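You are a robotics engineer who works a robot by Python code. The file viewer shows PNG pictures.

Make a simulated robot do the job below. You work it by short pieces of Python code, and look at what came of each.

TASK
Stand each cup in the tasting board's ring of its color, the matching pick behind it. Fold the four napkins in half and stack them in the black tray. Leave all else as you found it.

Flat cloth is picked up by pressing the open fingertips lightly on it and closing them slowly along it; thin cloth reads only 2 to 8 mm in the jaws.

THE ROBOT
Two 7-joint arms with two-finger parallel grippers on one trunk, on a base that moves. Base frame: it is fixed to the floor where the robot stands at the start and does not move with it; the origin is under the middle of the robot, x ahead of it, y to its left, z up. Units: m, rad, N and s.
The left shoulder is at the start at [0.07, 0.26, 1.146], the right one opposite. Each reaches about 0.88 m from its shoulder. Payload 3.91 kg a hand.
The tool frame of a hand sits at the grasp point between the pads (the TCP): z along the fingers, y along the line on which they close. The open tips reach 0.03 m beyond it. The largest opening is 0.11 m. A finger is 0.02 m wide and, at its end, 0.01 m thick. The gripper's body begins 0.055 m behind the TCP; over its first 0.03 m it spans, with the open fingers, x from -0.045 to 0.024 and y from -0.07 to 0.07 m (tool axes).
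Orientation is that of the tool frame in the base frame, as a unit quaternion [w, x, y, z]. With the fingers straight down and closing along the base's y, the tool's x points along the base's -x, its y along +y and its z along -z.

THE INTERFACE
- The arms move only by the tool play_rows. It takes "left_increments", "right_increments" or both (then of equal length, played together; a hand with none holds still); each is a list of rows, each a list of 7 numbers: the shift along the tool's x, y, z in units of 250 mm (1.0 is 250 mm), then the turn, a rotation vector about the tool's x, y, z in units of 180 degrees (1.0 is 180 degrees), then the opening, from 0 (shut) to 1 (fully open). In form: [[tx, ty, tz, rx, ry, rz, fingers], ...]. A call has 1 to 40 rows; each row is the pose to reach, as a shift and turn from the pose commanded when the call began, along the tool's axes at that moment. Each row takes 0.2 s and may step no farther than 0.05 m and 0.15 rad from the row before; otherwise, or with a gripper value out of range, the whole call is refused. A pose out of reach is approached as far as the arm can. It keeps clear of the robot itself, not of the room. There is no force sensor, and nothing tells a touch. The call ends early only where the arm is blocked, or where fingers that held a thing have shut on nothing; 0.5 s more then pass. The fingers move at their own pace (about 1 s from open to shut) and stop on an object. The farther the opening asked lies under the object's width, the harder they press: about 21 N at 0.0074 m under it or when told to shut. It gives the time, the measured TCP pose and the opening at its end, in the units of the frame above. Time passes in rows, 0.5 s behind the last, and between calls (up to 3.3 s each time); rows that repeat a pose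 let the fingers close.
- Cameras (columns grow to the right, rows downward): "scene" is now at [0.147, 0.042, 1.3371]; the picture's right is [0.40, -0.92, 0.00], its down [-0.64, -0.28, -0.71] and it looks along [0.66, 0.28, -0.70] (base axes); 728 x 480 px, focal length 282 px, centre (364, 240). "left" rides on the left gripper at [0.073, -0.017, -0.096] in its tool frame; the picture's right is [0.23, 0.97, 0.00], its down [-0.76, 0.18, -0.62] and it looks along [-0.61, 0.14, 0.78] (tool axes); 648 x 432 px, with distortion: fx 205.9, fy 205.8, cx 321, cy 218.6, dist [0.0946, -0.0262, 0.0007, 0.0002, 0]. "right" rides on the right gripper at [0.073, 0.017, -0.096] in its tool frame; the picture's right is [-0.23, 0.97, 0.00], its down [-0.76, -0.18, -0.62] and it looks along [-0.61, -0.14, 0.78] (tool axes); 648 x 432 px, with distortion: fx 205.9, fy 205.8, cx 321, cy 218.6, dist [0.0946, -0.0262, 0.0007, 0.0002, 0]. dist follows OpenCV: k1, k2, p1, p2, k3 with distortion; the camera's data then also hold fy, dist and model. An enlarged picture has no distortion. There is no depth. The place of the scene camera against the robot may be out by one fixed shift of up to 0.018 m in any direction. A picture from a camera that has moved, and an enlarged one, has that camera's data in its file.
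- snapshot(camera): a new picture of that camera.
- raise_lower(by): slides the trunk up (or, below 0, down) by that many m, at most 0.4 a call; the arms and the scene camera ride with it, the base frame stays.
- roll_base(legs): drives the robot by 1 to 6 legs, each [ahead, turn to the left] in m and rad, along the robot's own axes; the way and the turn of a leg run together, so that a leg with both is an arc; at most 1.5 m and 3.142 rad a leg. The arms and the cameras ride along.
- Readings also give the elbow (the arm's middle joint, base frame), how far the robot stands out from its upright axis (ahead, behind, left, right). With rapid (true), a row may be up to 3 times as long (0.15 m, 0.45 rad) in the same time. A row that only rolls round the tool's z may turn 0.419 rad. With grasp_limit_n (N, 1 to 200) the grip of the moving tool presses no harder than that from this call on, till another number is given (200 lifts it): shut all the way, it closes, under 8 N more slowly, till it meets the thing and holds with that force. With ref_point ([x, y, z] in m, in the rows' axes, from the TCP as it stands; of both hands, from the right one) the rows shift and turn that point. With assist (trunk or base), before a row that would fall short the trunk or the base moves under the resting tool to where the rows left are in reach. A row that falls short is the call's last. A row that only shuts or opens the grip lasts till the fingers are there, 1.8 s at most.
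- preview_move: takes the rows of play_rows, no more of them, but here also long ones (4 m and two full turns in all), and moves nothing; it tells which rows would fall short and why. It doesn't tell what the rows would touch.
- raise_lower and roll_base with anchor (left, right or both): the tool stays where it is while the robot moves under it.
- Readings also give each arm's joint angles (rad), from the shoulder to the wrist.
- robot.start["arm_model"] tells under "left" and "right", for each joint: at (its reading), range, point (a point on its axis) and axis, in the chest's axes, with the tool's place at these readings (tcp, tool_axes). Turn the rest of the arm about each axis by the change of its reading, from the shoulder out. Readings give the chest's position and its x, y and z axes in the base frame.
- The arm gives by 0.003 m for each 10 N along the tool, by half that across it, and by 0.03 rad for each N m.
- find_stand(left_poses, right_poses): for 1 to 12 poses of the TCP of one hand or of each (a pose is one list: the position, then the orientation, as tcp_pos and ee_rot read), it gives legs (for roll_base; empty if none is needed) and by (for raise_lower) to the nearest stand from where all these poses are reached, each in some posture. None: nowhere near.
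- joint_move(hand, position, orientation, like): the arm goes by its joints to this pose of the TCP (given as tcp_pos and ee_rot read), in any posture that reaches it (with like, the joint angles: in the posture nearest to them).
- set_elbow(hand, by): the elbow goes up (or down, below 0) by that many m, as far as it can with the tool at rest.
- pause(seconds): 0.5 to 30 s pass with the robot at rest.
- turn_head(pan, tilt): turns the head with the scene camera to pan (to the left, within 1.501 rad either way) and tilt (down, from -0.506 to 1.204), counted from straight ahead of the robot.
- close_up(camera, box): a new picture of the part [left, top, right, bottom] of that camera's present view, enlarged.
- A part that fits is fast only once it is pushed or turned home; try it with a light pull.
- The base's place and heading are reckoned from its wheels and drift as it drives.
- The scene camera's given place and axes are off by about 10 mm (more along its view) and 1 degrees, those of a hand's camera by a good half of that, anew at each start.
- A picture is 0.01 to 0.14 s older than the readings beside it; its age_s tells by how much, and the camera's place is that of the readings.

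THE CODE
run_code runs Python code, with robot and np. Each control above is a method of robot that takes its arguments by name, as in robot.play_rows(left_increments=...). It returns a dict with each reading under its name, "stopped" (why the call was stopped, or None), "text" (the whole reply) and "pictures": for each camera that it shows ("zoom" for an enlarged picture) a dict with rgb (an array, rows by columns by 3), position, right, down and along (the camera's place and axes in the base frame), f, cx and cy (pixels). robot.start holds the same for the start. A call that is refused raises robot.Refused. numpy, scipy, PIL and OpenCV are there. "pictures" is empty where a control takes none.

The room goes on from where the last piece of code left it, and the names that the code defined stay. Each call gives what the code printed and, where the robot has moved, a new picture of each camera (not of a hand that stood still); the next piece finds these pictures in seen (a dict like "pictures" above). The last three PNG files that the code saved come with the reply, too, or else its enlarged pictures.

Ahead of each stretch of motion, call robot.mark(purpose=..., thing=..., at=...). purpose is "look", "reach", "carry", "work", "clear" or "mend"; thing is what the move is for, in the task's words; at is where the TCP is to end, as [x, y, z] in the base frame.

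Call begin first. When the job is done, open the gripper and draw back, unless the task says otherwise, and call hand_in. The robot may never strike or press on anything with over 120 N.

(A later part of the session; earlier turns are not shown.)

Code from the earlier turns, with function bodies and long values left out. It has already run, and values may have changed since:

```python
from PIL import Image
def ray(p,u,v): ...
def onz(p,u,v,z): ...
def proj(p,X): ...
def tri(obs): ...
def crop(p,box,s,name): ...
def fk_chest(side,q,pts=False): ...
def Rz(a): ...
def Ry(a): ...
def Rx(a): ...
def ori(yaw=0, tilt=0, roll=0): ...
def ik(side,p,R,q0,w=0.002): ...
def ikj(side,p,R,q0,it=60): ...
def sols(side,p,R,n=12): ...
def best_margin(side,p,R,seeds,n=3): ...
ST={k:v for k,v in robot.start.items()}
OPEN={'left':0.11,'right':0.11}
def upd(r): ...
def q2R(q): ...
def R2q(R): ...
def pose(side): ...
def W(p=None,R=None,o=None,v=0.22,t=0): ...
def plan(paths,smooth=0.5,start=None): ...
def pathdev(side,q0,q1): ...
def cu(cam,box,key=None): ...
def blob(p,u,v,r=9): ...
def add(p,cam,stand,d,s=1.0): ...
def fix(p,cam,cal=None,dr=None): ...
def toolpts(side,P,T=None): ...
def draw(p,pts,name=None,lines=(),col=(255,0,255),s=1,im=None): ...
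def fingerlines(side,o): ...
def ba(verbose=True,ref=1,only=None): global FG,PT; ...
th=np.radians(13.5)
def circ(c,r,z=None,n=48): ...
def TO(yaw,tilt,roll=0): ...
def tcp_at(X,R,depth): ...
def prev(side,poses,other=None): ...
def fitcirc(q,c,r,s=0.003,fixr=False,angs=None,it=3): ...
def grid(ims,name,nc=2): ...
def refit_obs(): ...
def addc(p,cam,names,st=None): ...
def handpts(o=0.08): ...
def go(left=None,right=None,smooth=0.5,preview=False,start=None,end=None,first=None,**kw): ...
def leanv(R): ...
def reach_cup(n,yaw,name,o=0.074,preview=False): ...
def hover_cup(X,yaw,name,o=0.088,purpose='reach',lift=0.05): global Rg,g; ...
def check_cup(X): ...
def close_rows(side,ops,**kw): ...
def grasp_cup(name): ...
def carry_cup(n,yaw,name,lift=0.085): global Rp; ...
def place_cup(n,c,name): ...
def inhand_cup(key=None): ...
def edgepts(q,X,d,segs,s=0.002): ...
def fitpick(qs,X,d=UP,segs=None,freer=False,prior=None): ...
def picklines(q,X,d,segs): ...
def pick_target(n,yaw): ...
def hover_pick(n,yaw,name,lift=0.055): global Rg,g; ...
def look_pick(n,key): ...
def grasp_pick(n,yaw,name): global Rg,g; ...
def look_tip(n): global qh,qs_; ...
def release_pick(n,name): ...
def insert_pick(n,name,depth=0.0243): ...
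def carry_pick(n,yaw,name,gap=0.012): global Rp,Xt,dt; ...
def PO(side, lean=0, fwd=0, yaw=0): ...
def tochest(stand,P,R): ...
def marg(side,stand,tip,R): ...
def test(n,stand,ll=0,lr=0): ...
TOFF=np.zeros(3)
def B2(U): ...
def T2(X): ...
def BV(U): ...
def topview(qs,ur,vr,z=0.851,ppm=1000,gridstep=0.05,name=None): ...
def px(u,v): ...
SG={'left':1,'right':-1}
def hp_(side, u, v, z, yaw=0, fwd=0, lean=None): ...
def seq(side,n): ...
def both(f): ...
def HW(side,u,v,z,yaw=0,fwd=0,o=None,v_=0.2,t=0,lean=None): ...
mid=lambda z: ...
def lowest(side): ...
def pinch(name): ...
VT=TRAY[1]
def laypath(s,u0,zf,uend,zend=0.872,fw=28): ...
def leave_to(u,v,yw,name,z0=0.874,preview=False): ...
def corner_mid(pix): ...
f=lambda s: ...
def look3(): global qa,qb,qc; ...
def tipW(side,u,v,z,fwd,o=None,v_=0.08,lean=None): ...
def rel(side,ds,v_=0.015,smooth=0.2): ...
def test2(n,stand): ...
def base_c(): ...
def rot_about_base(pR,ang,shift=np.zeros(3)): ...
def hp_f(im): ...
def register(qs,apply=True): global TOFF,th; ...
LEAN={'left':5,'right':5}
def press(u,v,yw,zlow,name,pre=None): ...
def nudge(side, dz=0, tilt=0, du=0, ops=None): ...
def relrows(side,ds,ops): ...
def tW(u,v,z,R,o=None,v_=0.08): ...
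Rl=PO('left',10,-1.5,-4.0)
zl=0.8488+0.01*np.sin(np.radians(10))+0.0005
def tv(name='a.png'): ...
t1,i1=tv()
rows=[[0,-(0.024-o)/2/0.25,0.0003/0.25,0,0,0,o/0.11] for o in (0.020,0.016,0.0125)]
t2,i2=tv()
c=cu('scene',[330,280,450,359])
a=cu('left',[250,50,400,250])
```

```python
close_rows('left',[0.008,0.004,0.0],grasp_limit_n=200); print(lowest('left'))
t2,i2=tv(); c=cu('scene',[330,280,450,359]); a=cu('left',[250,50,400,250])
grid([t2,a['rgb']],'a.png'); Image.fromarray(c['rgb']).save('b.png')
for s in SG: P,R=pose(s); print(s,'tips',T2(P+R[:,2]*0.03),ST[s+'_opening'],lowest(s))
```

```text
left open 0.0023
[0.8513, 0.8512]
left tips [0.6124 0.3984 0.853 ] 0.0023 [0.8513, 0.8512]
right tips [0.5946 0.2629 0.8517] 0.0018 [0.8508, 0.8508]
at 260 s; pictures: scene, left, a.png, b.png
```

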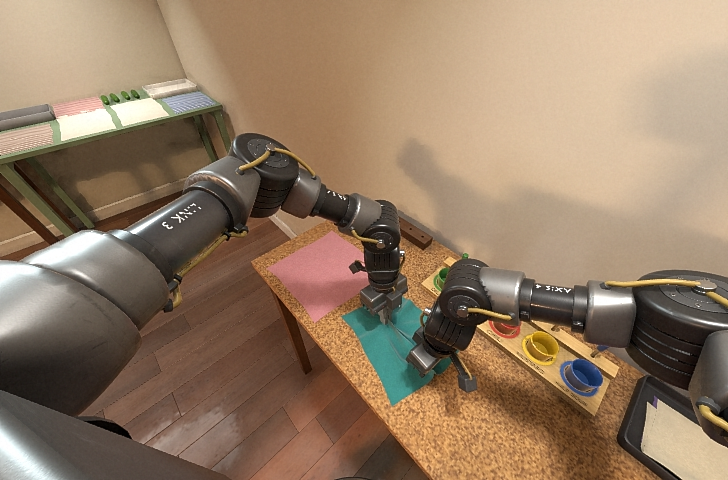

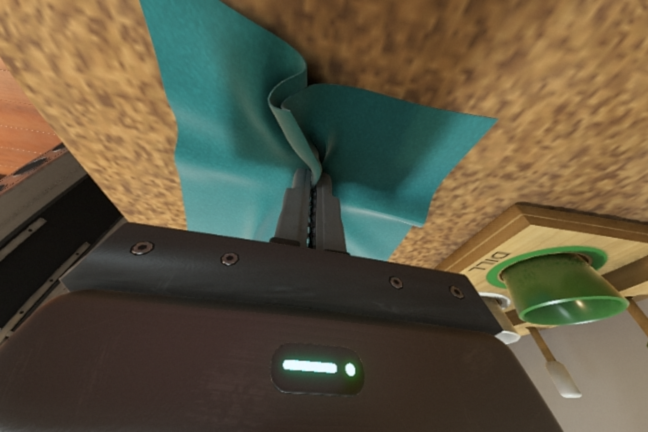

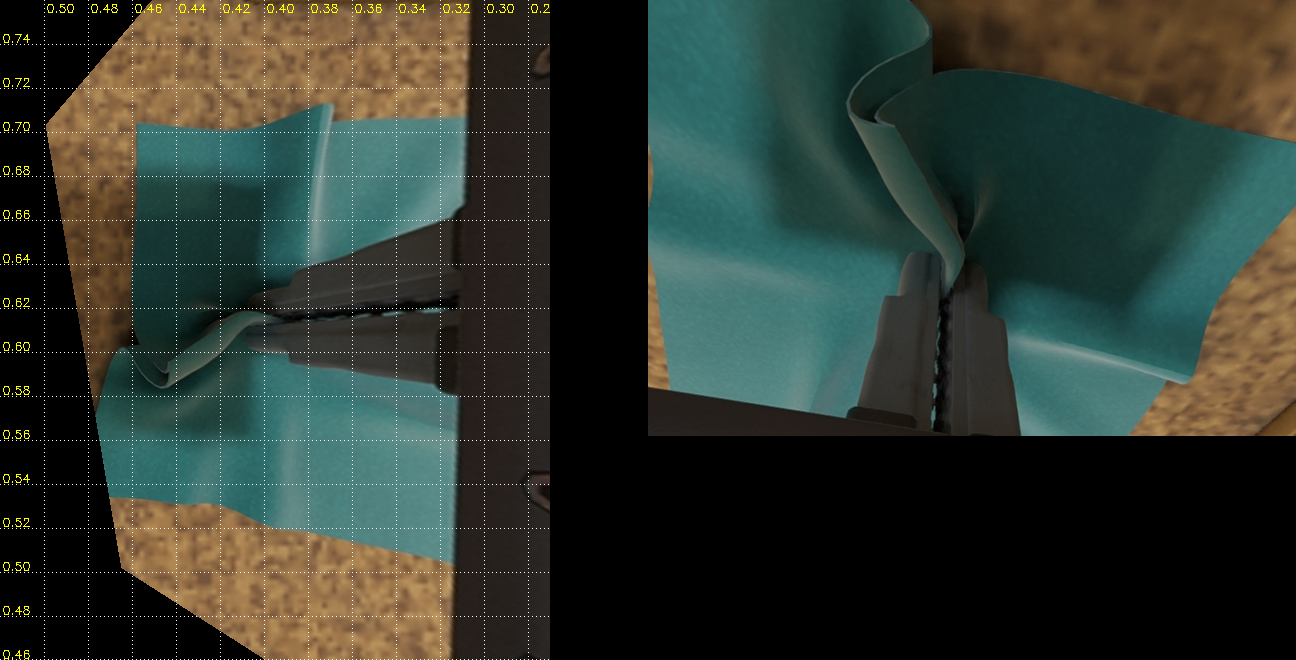

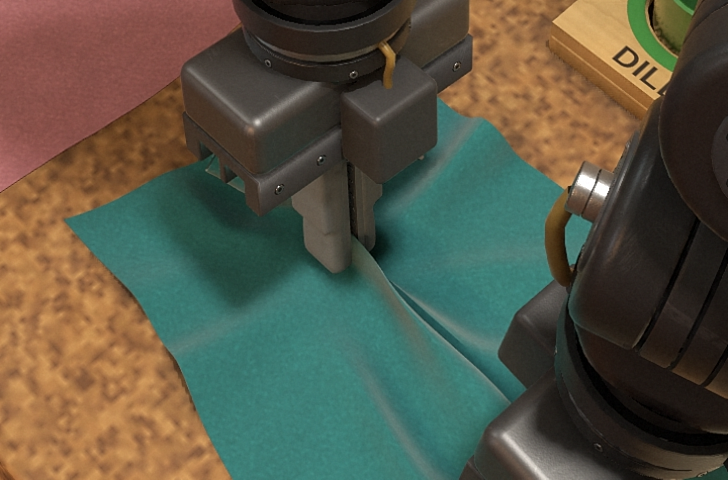

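```python
HOFF={'left':0.049,'right':-0.088}; DL={'left':0.020,'right':0.0}
def hp_(side,u,v,z,yaw=0,fwd=0,lean=None):
    R=PO(side,LEAN[side] if lean is None else lean,fwd,yaw); a=np.radians(yaw)
    tip=B2([u-np.sin(a)*HOFF[side],v+np.cos(a)*HOFF[side],z]); return tip-R[:,2]*0.03,R
for s in SG:
    P,R=pose(s); y=Rz(-th)@R[:,1]; z=Rz(-th)@R[:,2]; print(s,'close dir',y.round(3),'z',z.round(3))
print(T2(base_c()),ST['chest position'],[k for k in ST])
zc=ST['chest position'][2]
for hd in (-13.2,-17,-20,-23):
    o={}
    for s in SG:
        o[s]=[]
        for (u,z,f) in ((0.72,1.02,18),(0.90,1.005,28),(0.86,0.95,28),(0.79,0.88,28),(0.79,0.88,38)):
            p,R=hp_(s,u,VT,z-DL[s]*(z>0.9),0,f); o[s].append(marg(s,(0.187,0.074,hd,zc),T2(p+R[:,2]*0.03),R)[0])
    print(hd,o)
```

```text
left close dir [ 0.997 -0.068 -0.026] z [-0.037 -0.171 -0.985]
right close dir [-0.999  0.042  0.001] z [ 0.002  0.089 -0.996]
[0.1882 0.0711 0.    ] [0.1641, 0.115, 1.3259] ['stopped', 'text', 't', 'left_tcp_pos', 'left_ee_rot', 'left_opening', 'left_joint angles', 'left_elbow', 'right_tcp_pos', 'right_ee_rot', 'right_opening', 'right_joint angles', 'right_elbow', 'trunk travel left (down, up)', 'robot x, y, heading', 'stands out', 'chest position', 'chest axes', 'head pan, tilt', 'pictures', 'arm_model', "left joints allow a turn about the tool's z of", "right joints allow a turn about the tool's z of"]
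-13.2 {'left': [0.1, -1, 0.07, 0.14, 0.2], 'right': [0.51, 0.56, 0.61, 0.73, 0.89]}
-17 {'left': [0.18, 0.15, 0.19, 0.23, 0.28], 'right': [0.53, 0.56, 0.62, 0.73, 0.89]}
-20 {'left': [0.25, 0.23, 0.26, 0.29, 0.35], 'right': [0.54, 0.45, 0.62, 0.72, 0.88]}
-23 {'left': [0.31, 0.3, 0.34, 0.35, 0.41], 'right': [0.55, 0.3, 0.5, 0.72, 0.82]}
at 260 s; pictures: none, as the robot has not moved
```

```python
HOFF={'left':0.0487,'right':-0.088}
ang=np.radians(43.7)
def preW(s,u,v,z,f,v_=0.15):
    p,R=rot_about_base(hp_(s,u,v,z,0,f),ang); return W(p,R,None,v_)
liftT=lambda s:[HW(s,0.6061,0.3501,0.877,-7.5,v_=0.05),HW(s,0.606,0.35,0.975-0.8*DL[s],-7.5,v_=0.09),HW(s,0.612,0.335,1.025-DL[s],-3,4,v_=0.1),preW(s,0.60,-0.17,1.035-DL[s],12,0.13)]
for s in SG: print(s,[T2(w['p']).round(3) for w in liftT(s)])
go(**both(liftT),smooth=0.7,preview=True);
```

```text
left [array([0.613, 0.404, 0.907]), array([0.613, 0.403, 0.989]), array([0.613, 0.389, 1.034]), array([0.611, 0.216, 1.044])]
right [array([0.594, 0.26 , 0.907]), array([0.594, 0.26 , 1.005]), array([0.605, 0.245, 1.055]), array([0.711, 0.111, 1.064])]
21 rows: every row is in reach
at 260 s; pictures: scene
```

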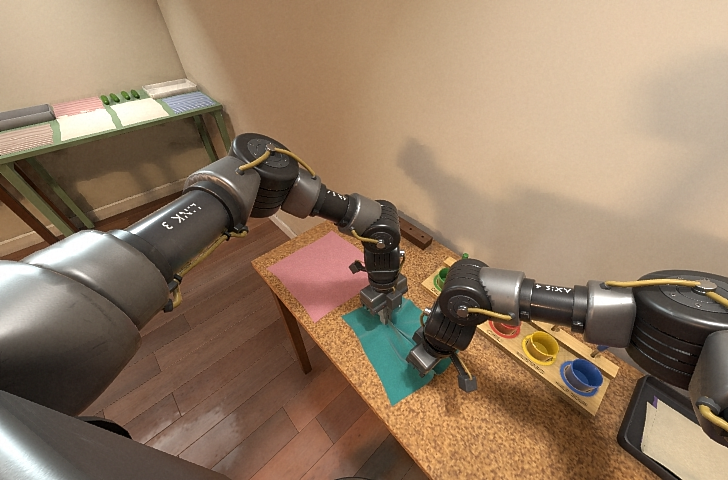

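```python
liftT=lambda s:[HW(s,0.6061,0.3501,0.879,-7.5,v_=0.05),HW(s,0.606,0.35,0.977-0.8*DL[s],-7.5,v_=0.09),HW(s,0.612,0.335,1.027-DL[s],-3,4,v_=0.1),HW(s,0.632,0.26,1.037-DL[s],20,8,v_=0.13),preW(s,0.60,-0.17,1.037-DL[s],12,0.13)]
robot.mark(purpose='work',thing='teal napkin',at=liftT('left')[-1]['p'].tolist())
r=go(**both(liftT),smooth=0.7)
a=cu('left',[120,40,540,320]);b=cu('right',[110,40,530,320]);c=cu('scene',[380,230,600,375]); grid([a['rgb'],b['rgb'],c['rgb']],'a.png')
qa,qb,qc=fix(a,'left'),fix(b,'right'),fix(c,'scene')
for s in SG: P,R=pose(s); print(s,'tips',T2(P+R[:,2]*0.03),ST[s+'_opening'])
```

```text
left tcp(uv) [0.6103 0.2166 1.0437] open 0.0023 q [1.77, -0.096, -1.909, 1.888, -1.182, -0.188, 2.297]
right tcp(uv) [0.7105 0.1116 1.0643] open 0.0018 q [1.794, 0.545, -1.927, 2.054, -1.108, -0.093, 1.122]
left tips [0.6183 0.2171 1.0148] 0.0023
right tips [0.7132 0.1177 1.0351] 0.0018
at 264 s; pictures: scene, right, left, a.png
```

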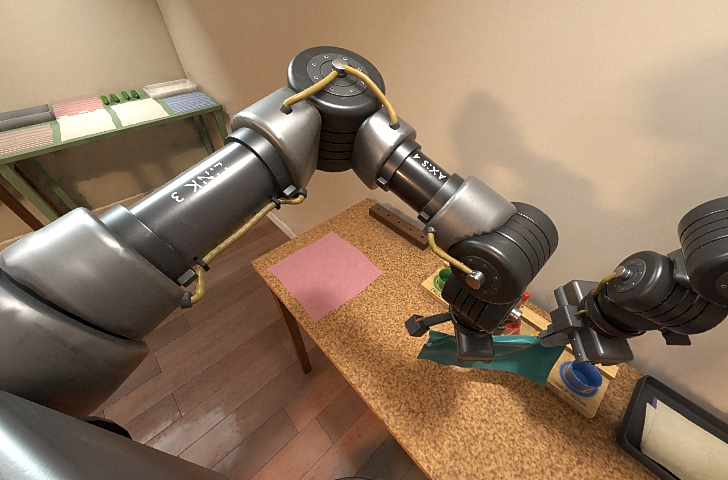

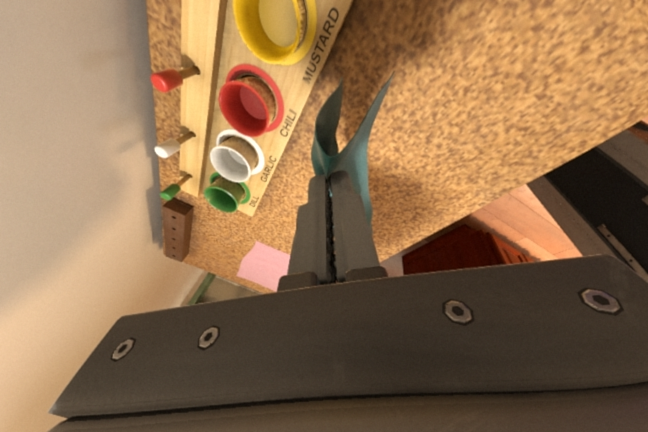

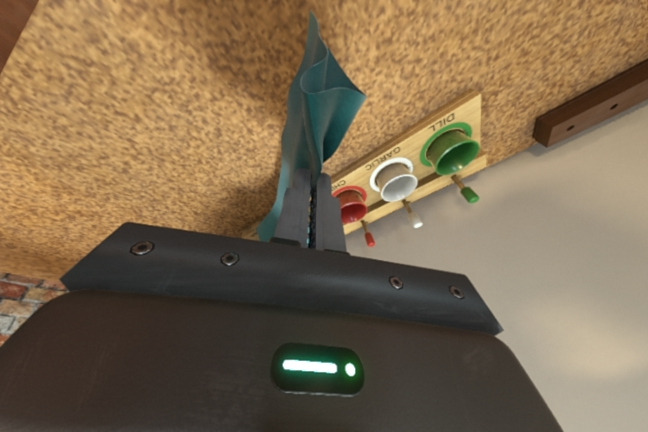

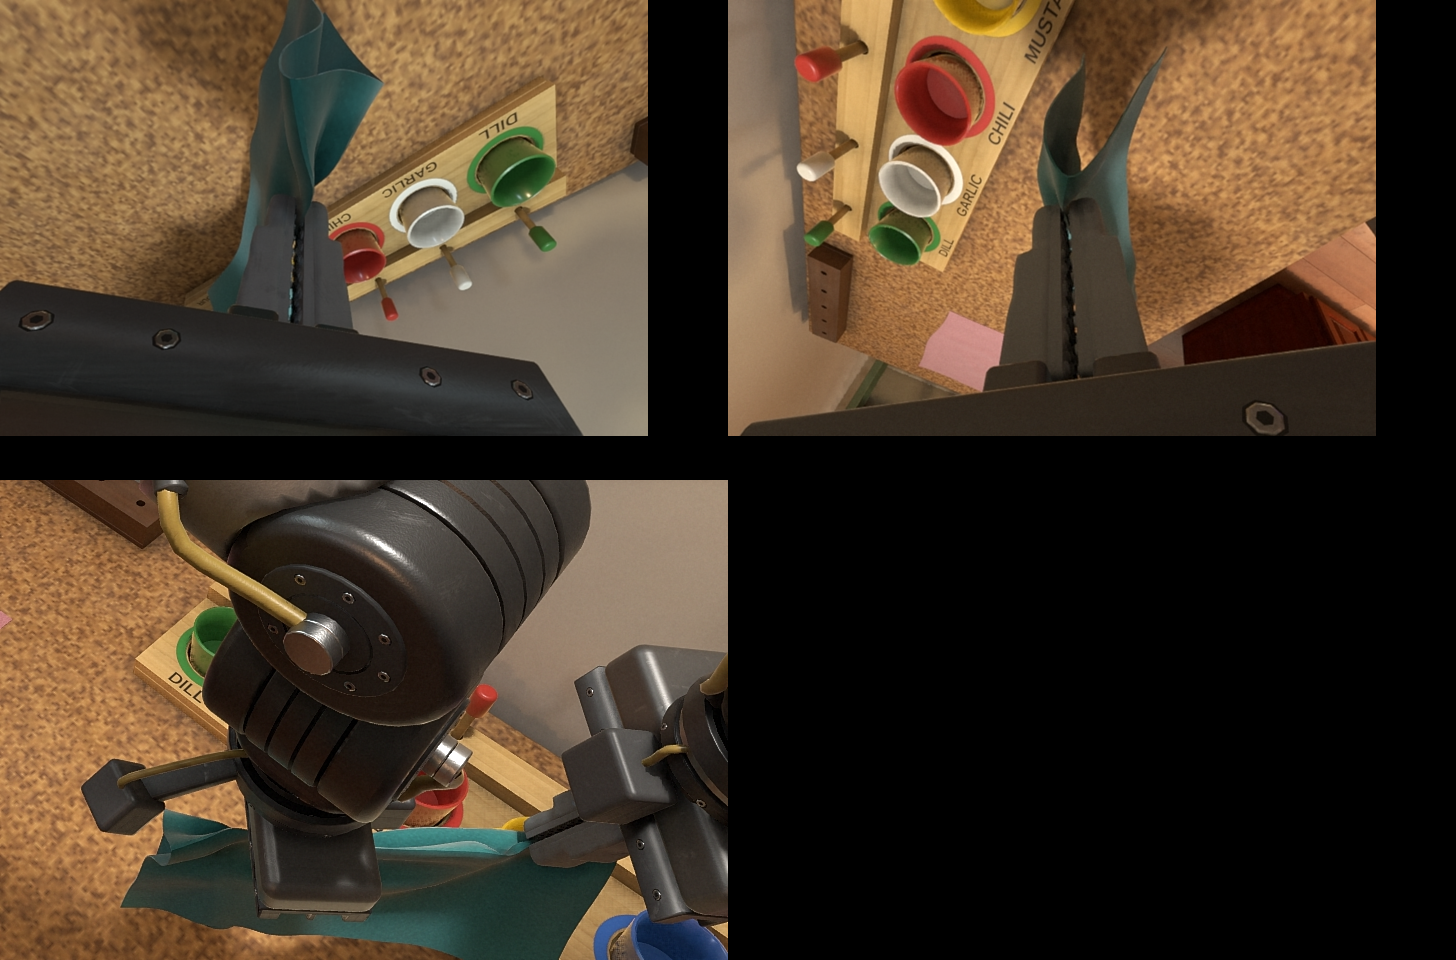

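```python
a=cu('left',[210,0,450,200]);c=cu('scene',[405,310,505,376]);c2=cu('scene',[480,320,590,393]);b=cu('right',[250,60,450,220]); grid([a['rgb'],c['rgb'],c2['rgb'],b['rgb']],'a.png'); qa,qc,qc2,qb=fix(a,'left'),fix(c,'scene'),fix(c2,'scene'),fix(b,'right'); print(a['rgb'].shape,c['rgb'].shape)
```

```text
(436, 648, 3) (480, 728, 3)
at 265 s; pictures: a.png
```

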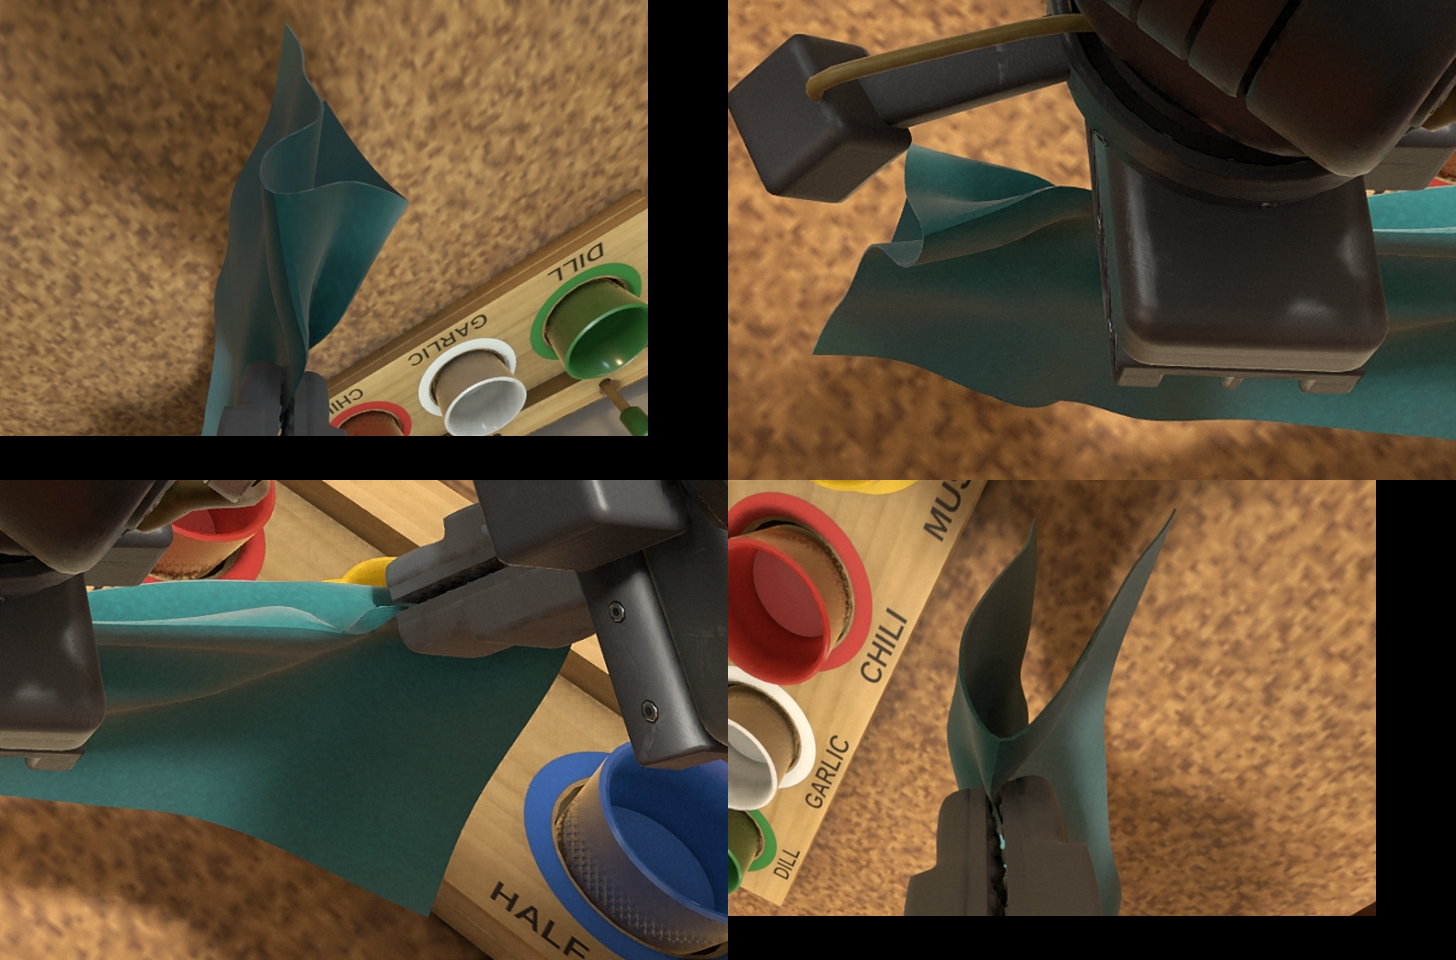

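```python
Pl,Rl_=pose('left'); Pr,Rr_=pose('right'); tl=Pl+Rl_[:,2]*0.03; tr=Pr+Rr_[:,2]*0.03
e=(tl-tr); e[2]=0; e/=np.linalg.norm(e); n=np.array([e[1],-e[0],0]); c0=tr+e*0.088
loc=lambda X:np.array([(X-c0)@n,(X-c0)@e,X[2]]).round(4)
print('tips',loc(tl),loc(tr))
for nm,(pa,pc) in dict(near_corner=((288,25),(86,353)),bend=((321,112),(142,246)),bend2=((262,172),(168,262)),crease=((275,193),(186,265)),crest=((405,198),(179,147))).items():
    X,d=tri([(qa,*pa),(qc,*pc)]); print(nm,loc(X),np.round(d,4))
X,d=tri([(qb,1175-728,510-480),(qc2,430,916-480)]); print('NR',loc(X),np.round(d,4))
```

```text
tips [-0.      0.0494  1.0148] [-0.     -0.088   1.0351]
near_corner [-0.0035  0.1237  0.9415] [0.0008 0.0008]
bend [-0.0064  0.1196  1.013 ] [0.0011 0.0011]
bend2 [-0.0206  0.116   1.0358] [0.0009 0.0009]
crease [-0.0157  0.1095  1.0251] [0.001 0.001]
crest [0.0146 0.11   1.0224] [0.002 0.002]
NR [-0.04   -0.1191  0.9373] [0.0027 0.0027]
at 265 s; pictures: none, as the robot has not moved
```

```python
robot.mark(purpose='carry',thing='teal napkin',at=hp_('left',0.60,-0.17,1.015,0,12)[0].tolist())
r=upd(robot.roll_base(legs=[[0,-0.763]])); print(ST['robot x, y, heading'],ST['chest position'])
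for s in SG: P,R=pose(s); print(s,'tips',T2(P+R[:,2]*0.03),ST[s+'_opening'])
ql,qr=fix(cu('left',[80,0,560,320]),'left'),fix(cu('right',[90,0,570,320]),'right')
register([ql,qr],apply=False)
register([fix(robot.snapshot(camera='scene')['pictures']['scene'],'scene')],apply=False)
```

```text
[0.1661, 0.1154, -0.119] [0.165, 0.1159, 1.3279]
left tips [ 0.6    -0.1194  1.014 ] 0.0023
right tips [ 0.6012 -0.2568  1.0352] 0.0018
register: n 35 inliers 23 shift mm [ 3.2 -2.2] at [ 0.66 -0.14] turn deg 0.42 span v -0.2899999999999999 0.1
register: n 60 inliers 59 shift mm [ 1.3 -0.2] at [0.63 0.16] turn deg 0.15 span v -0.385 0.5150000000000008
at 268 s; pictures: scene, right, left, 425_zoom.png, 426_zoom.png
```

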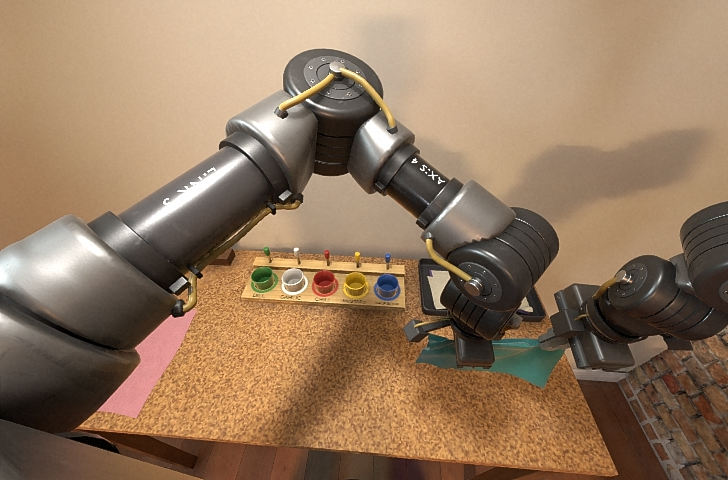

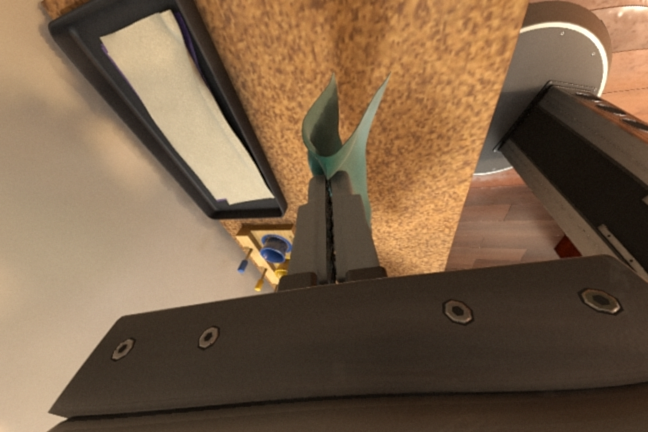

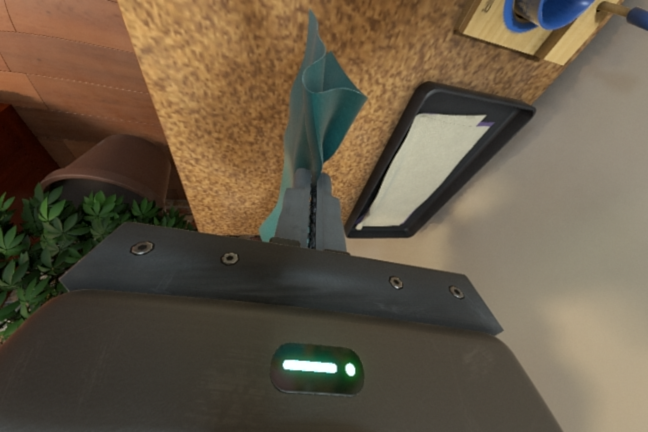

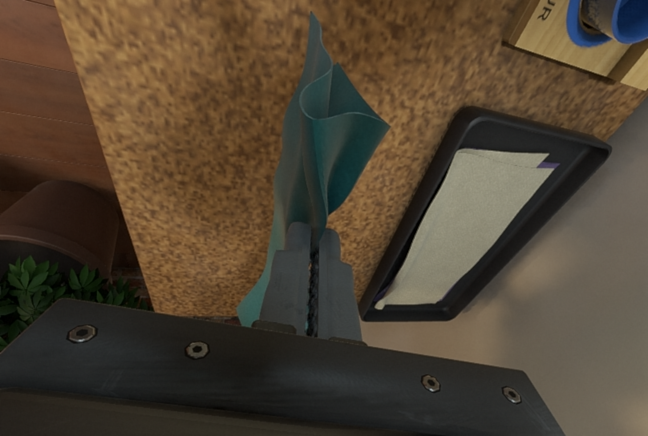

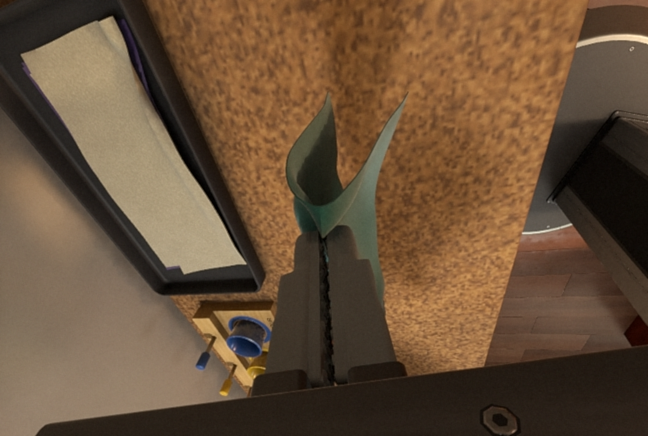

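```python
TOFF=TOFF+Rz(th)@np.array([0.0025,-0.0015,0])
car=lambda s:[HW(s,0.69,-0.205,1.03-DL[s],0,19,v_=0.15),HW(s,0.77,VT,1.025-DL[s],0,24,v_=0.15),HW(s,0.86,VT,1.020-DL[s],0,28,v_=0.12),HW(s,0.897,VT,1.002-DL[s],0,28,v_=0.07)]
r=go(**both(car),smooth=0.7,preview=True)
if 'every row is in reach' in r['text']:
    robot.mark(purpose='carry',thing='teal napkin',at=hp_('left',0.811,VT,0.88,0,28)[0].tolist())
    r=go(**both(car),smooth=0.7)
    a=cu('left',[150,10,520,257]);b=cu('right',[130,10,500,257]);c=cu('scene',[400,225,580,344]); grid([a['rgb'],b['rgb'],c['rgb']],'a.png')
    qa,qb,qc=fix(a,'left'),fix(b,'right'),fix(c,'scene')
    for s in SG: P,R=pose(s); print(s,'tips',T2(P+R[:,2]*0.03),ST[s+'_opening'])
```

```text
16 rows: every row is in reach
left tcp(uv) [ 0.8828 -0.1816  1.0082] open 0.0023 q [1.525, -0.267, -2.082, 0.543, -0.937, -0.012, 1.255]
right tcp(uv) [ 0.883  -0.3254  1.0285] open 0.0018 q [1.559, 0.058, -2.073, 0.567, -0.747, 0.34, 0.403]
left tips [ 0.8966 -0.1867  0.9821] 0.0023
right tips [ 0.8969 -0.3228  1.0021] 0.0018
at 272 s; pictures: scene, right, left, a.png
```

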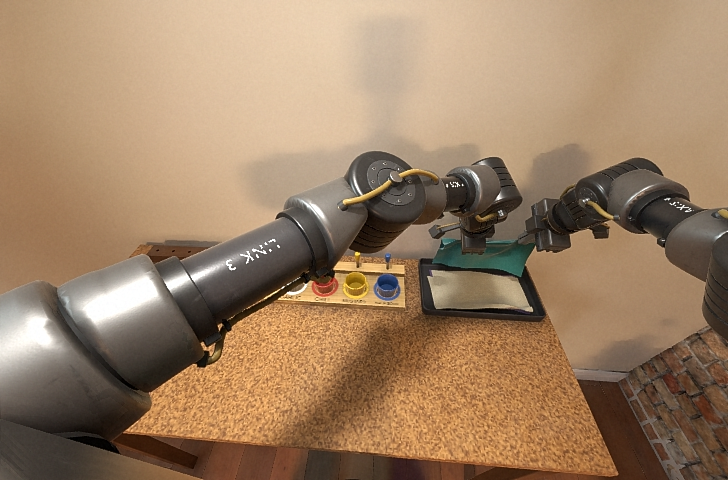

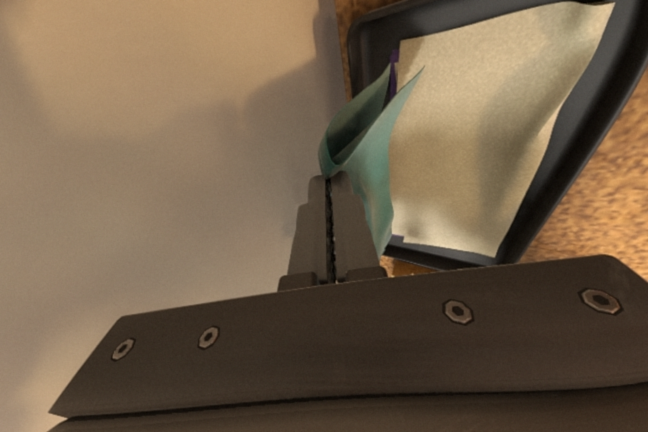

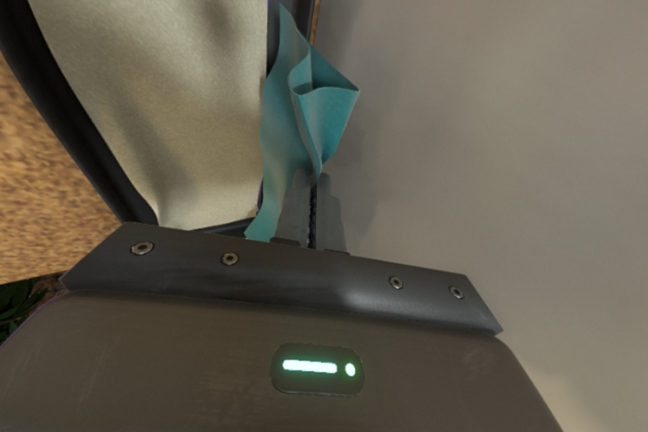

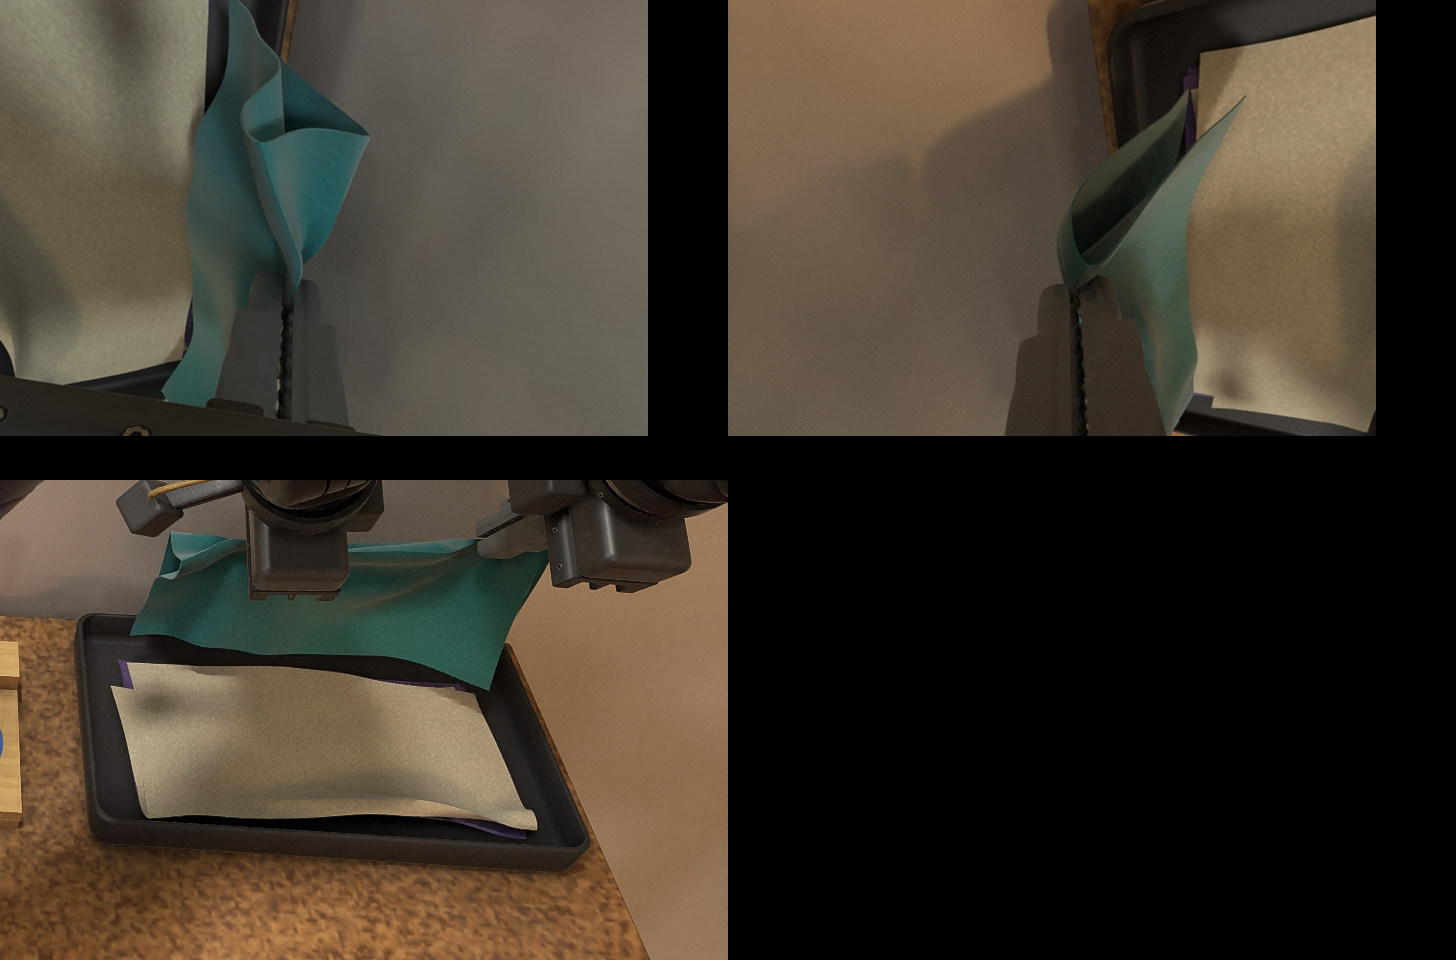

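```python
X,d=tri([(qb,517,96),(qc,489,210)]); print('NR',T2(X).round(4),np.round(d,4))
X,d=tri([(qb,517,96),(qa,161,394),(qc,489,210)]); print('NR3',T2(X).round(4),np.round(d,4))
X,d=tri([(qb,517,96),(qa,161,394)]); print('NR hands',T2(X).round(4),np.round(d,4))
a2=cu('left',[200,0,420,147]); qa2=fix(a2,'left'); Image.fromarray(a2['rgb']).save('a.png')
for px_ in ((131,155),(200,165),(260,174),(330,175),(400,176),(450,190),(489,210)):
    o,d=ray(qc,*px_); o2=T2(o); d2=Rz(-th)@d
    print(px_,[(o2+d2*(uu-o2[0])/d2[0]).round(3) for uu in (0.88,0.90)])
for px_ in ((128,182),(118,180),(474,211),(148,338),(536,349)): print('stack',T2(onz(qc,*px_,0.858)).round(3))
```

```text
NR [ 0.8638 -0.3535  0.8913] [0.0001 0.0001]
NR3 [ 0.864  -0.354   0.8939] [0.0004 0.0024 0.0022]
NR hands [ 0.8643 -0.3544  0.8957] [0.001 0.001]
(131, 155) [array([ 0.88 , -0.109,  0.909]), array([ 0.9  , -0.115,  0.886])]
(200, 165) [array([ 0.88 , -0.158,  0.903]), array([ 0.9  , -0.165,  0.88 ])]
(260, 174) [array([ 0.88 , -0.2  ,  0.897]), array([ 0.9  , -0.21 ,  0.874])]
(330, 175) [array([ 0.88 , -0.248,  0.9  ]), array([ 0.9  , -0.259,  0.877])]
(400, 176) [array([ 0.88 , -0.294,  0.903]), array([ 0.9  , -0.307,  0.88 ])]
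(450, 190) [array([ 0.88 , -0.332,  0.891]), array([ 0.9  , -0.347,  0.868])]
(489, 210) [array([ 0.88 , -0.366,  0.872]), array([ 0.9  , -0.382,  0.848])]
stack [ 0.898 -0.117  0.858]
stack [ 0.9   -0.11   0.858]
stack [ 0.89  -0.364  0.858]
stack [ 0.766 -0.117  0.858]
stack [ 0.777 -0.369  0.858]
at 274 s; pictures: a.png
```

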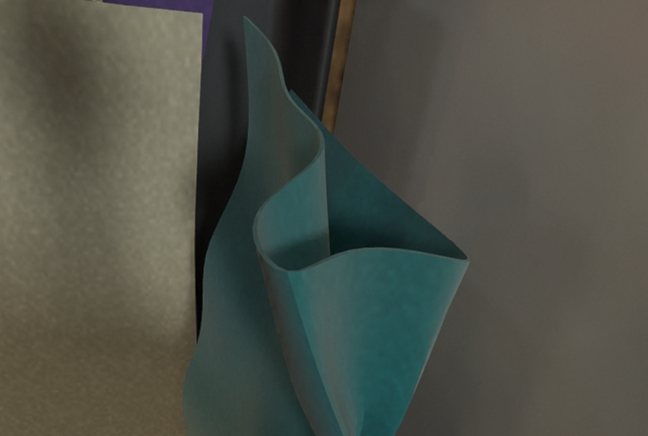

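```python
def laypath2(s,u0,zf,uend,zend,L,fw=28):
    D=u0-uend
    pts=[(0,1.02),(0.15,0.96),(0.33,0.85),(0.54,0.665),(0.76,0.43),(0.90,0.27)]
    return [HW(s,u0-a*D,VT,max(zf+h*L,zend+0.004),0,fw,v_=0.06) for a,h in pts]+[HW(s,uend,VT,zend,0,fw,v_=0.04)]
LP={s:laypath2(s,0.909,0.860,0.792+DL[s],0.880,0.110-DL[s]) for s in SG}
r=go(**both(lambda s:LP[s]),preview=True)
if 'every row is in reach' in r['text']:
    r=go(**both(lambda s:LP[s][:5]))
    def lk():
        global qa,qb,qc
        a=cu('left',[150,0,520,247]);b=cu('right',[130,0,500,247]);c=cu('scene',[400,235,580,354]); grid([a['rgb'],b['rgb'],c['rgb']],'a.png')
        qa,qb,qc=fix(a,'left'),fix(b,'right'),fix(c,'scene')
        for s in SG: P,R=pose(s); print(s,'tips',T2(P+R[:,2]*0.03),ST[s+'_opening'])
    lk()
```

```text
19 rows: every row is in reach
left tcp(uv) [ 0.8218 -0.1817  0.9248] open 0.0023 q [1.396, -0.218, -2.03, 0.768, -0.897, -0.279, 1.356]
right tcp(uv) [ 0.8067 -0.3257  0.9334] open 0.0018 q [1.4, 0.325, -1.88, 1.04, -0.686, -0.068, 0.37]
left tips [ 0.8358 -0.1868  0.8987] 0.0023
right tips [ 0.8208 -0.3231  0.9071] 0.0018
at 277 s; pictures: scene, right, left, a.png
```

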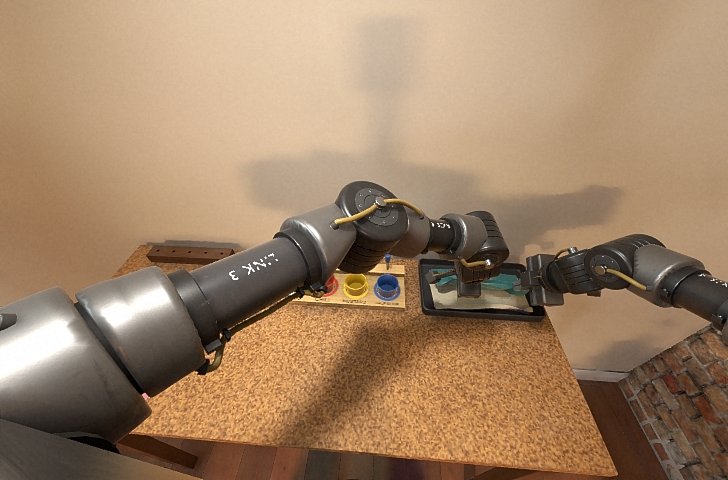

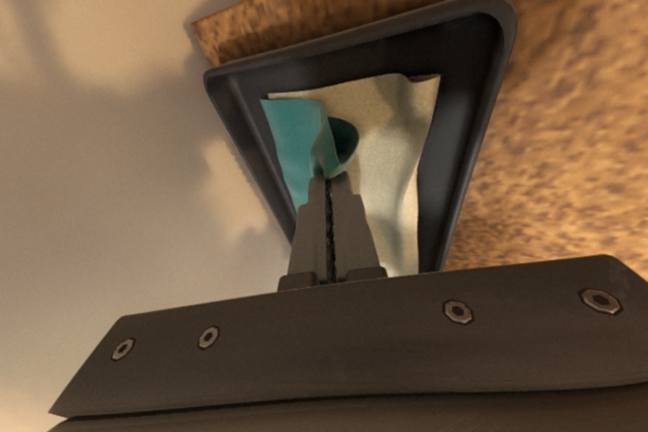

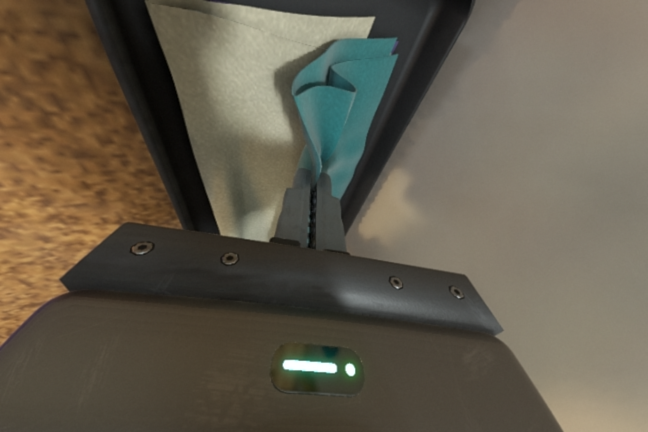

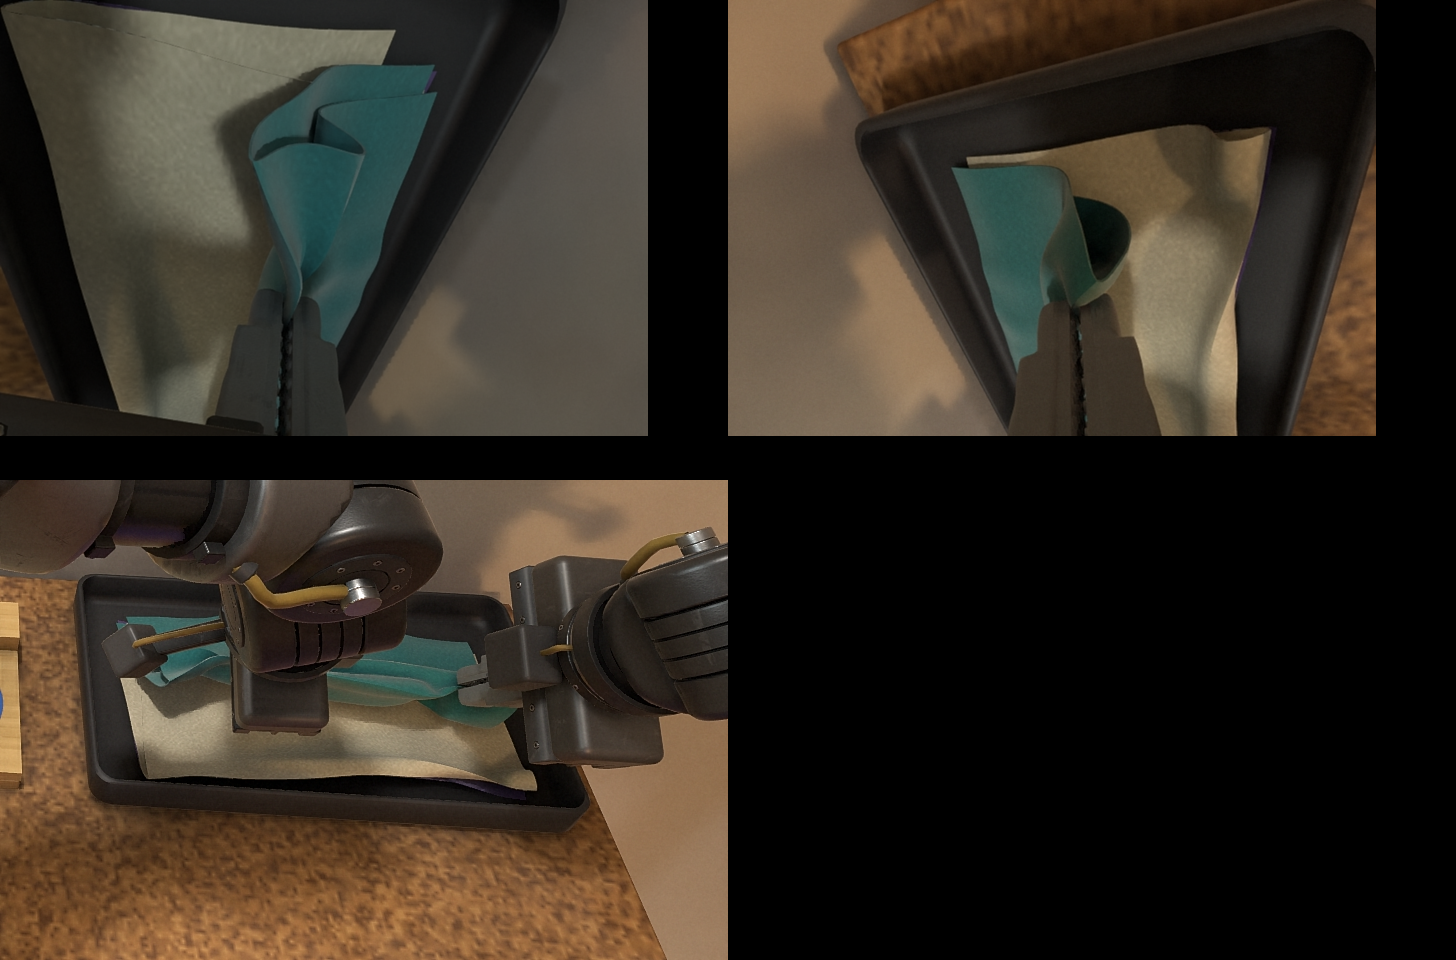

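```python
print('FR top',T2(onz(qb,225,168,0.861)).round(4),'NL',T2(onz(qa,434,66,0.859)).round(4),'FL',T2(onz(qa,436,93,0.861)).round(4))
LP2={'left':[HW('left',0.821,VT,0.886,0,28,v_=0.05),HW('left',0.809,VT,0.880,0,28,v_=0.04)],
     'right':[HW('right',0.802,VT,0.890,0,28,v_=0.05),HW('right',0.786,VT,0.882,0,28,v_=0.04)]}
r=go(**LP2); lk()
```

```text
FR top [ 0.8946 -0.3642  0.861 ] NL [ 0.9003 -0.1093  0.859 ] FL [ 0.9047 -0.1166  0.861 ]
left tcp(uv) [ 0.7953 -0.1815  0.9058] open 0.0023 q [1.368, -0.206, -2.023, 0.859, -0.897, -0.358, 1.401]
right tcp(uv) [ 0.7722 -0.3268  0.9087] open 0.0018 q [1.36, 0.403, -1.878, 1.18, -0.656, -0.157, 0.382]
left tips [ 0.8091 -0.1867  0.8797] 0.0023
right tips [ 0.7861 -0.3241  0.8823] 0.0018
at 279 s; pictures: scene, right, left, a.png
```

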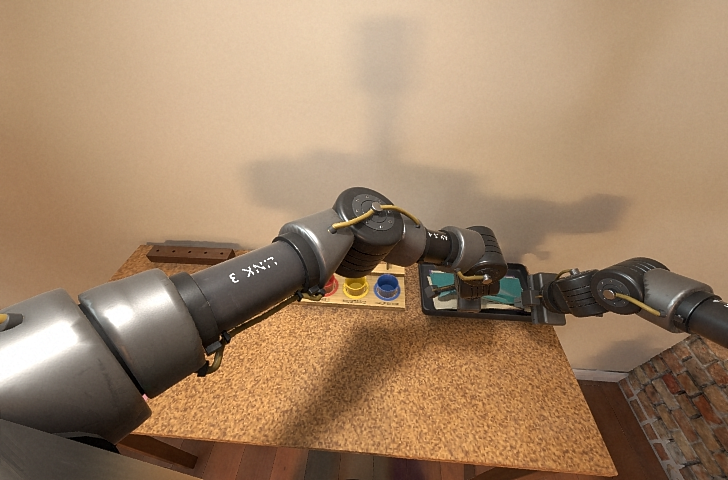

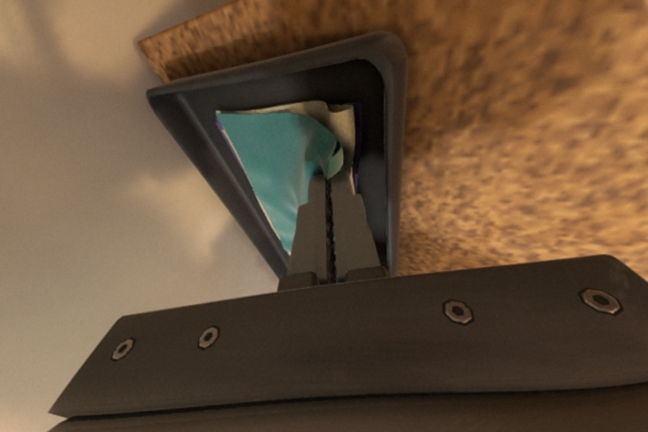

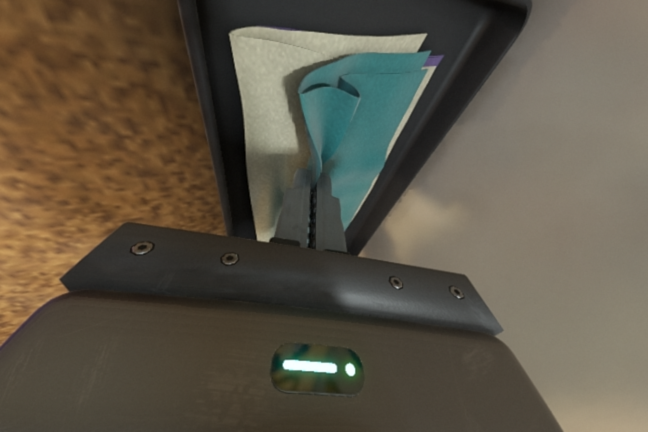

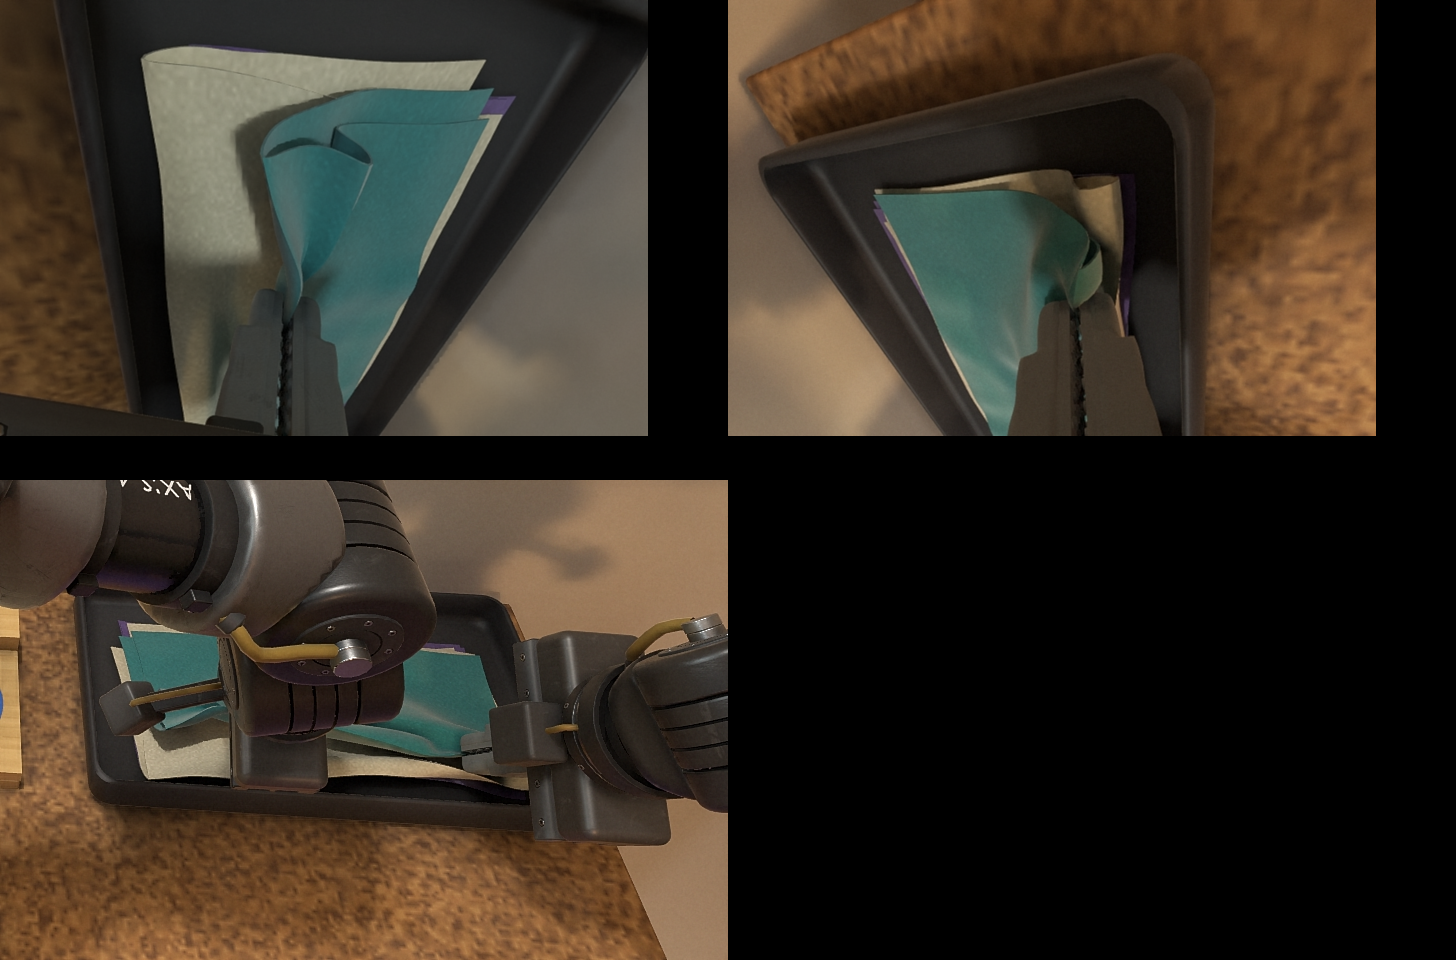

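```python
robot.mark(purpose='clear',thing='teal napkin',at=list(ST['left_tcp_pos']))
close_rows('left',[0.016])
a=cu('left',[230,20,450,220]); c=cu('scene',[420,265,500,318]); qa,qc=fix(a,'left'),fix(c,'scene'); grid([a['rgb'],c['rgb']],'a.png')
```

```text
left open 0.0164
at 280 s; pictures: scene, left, a.png
```

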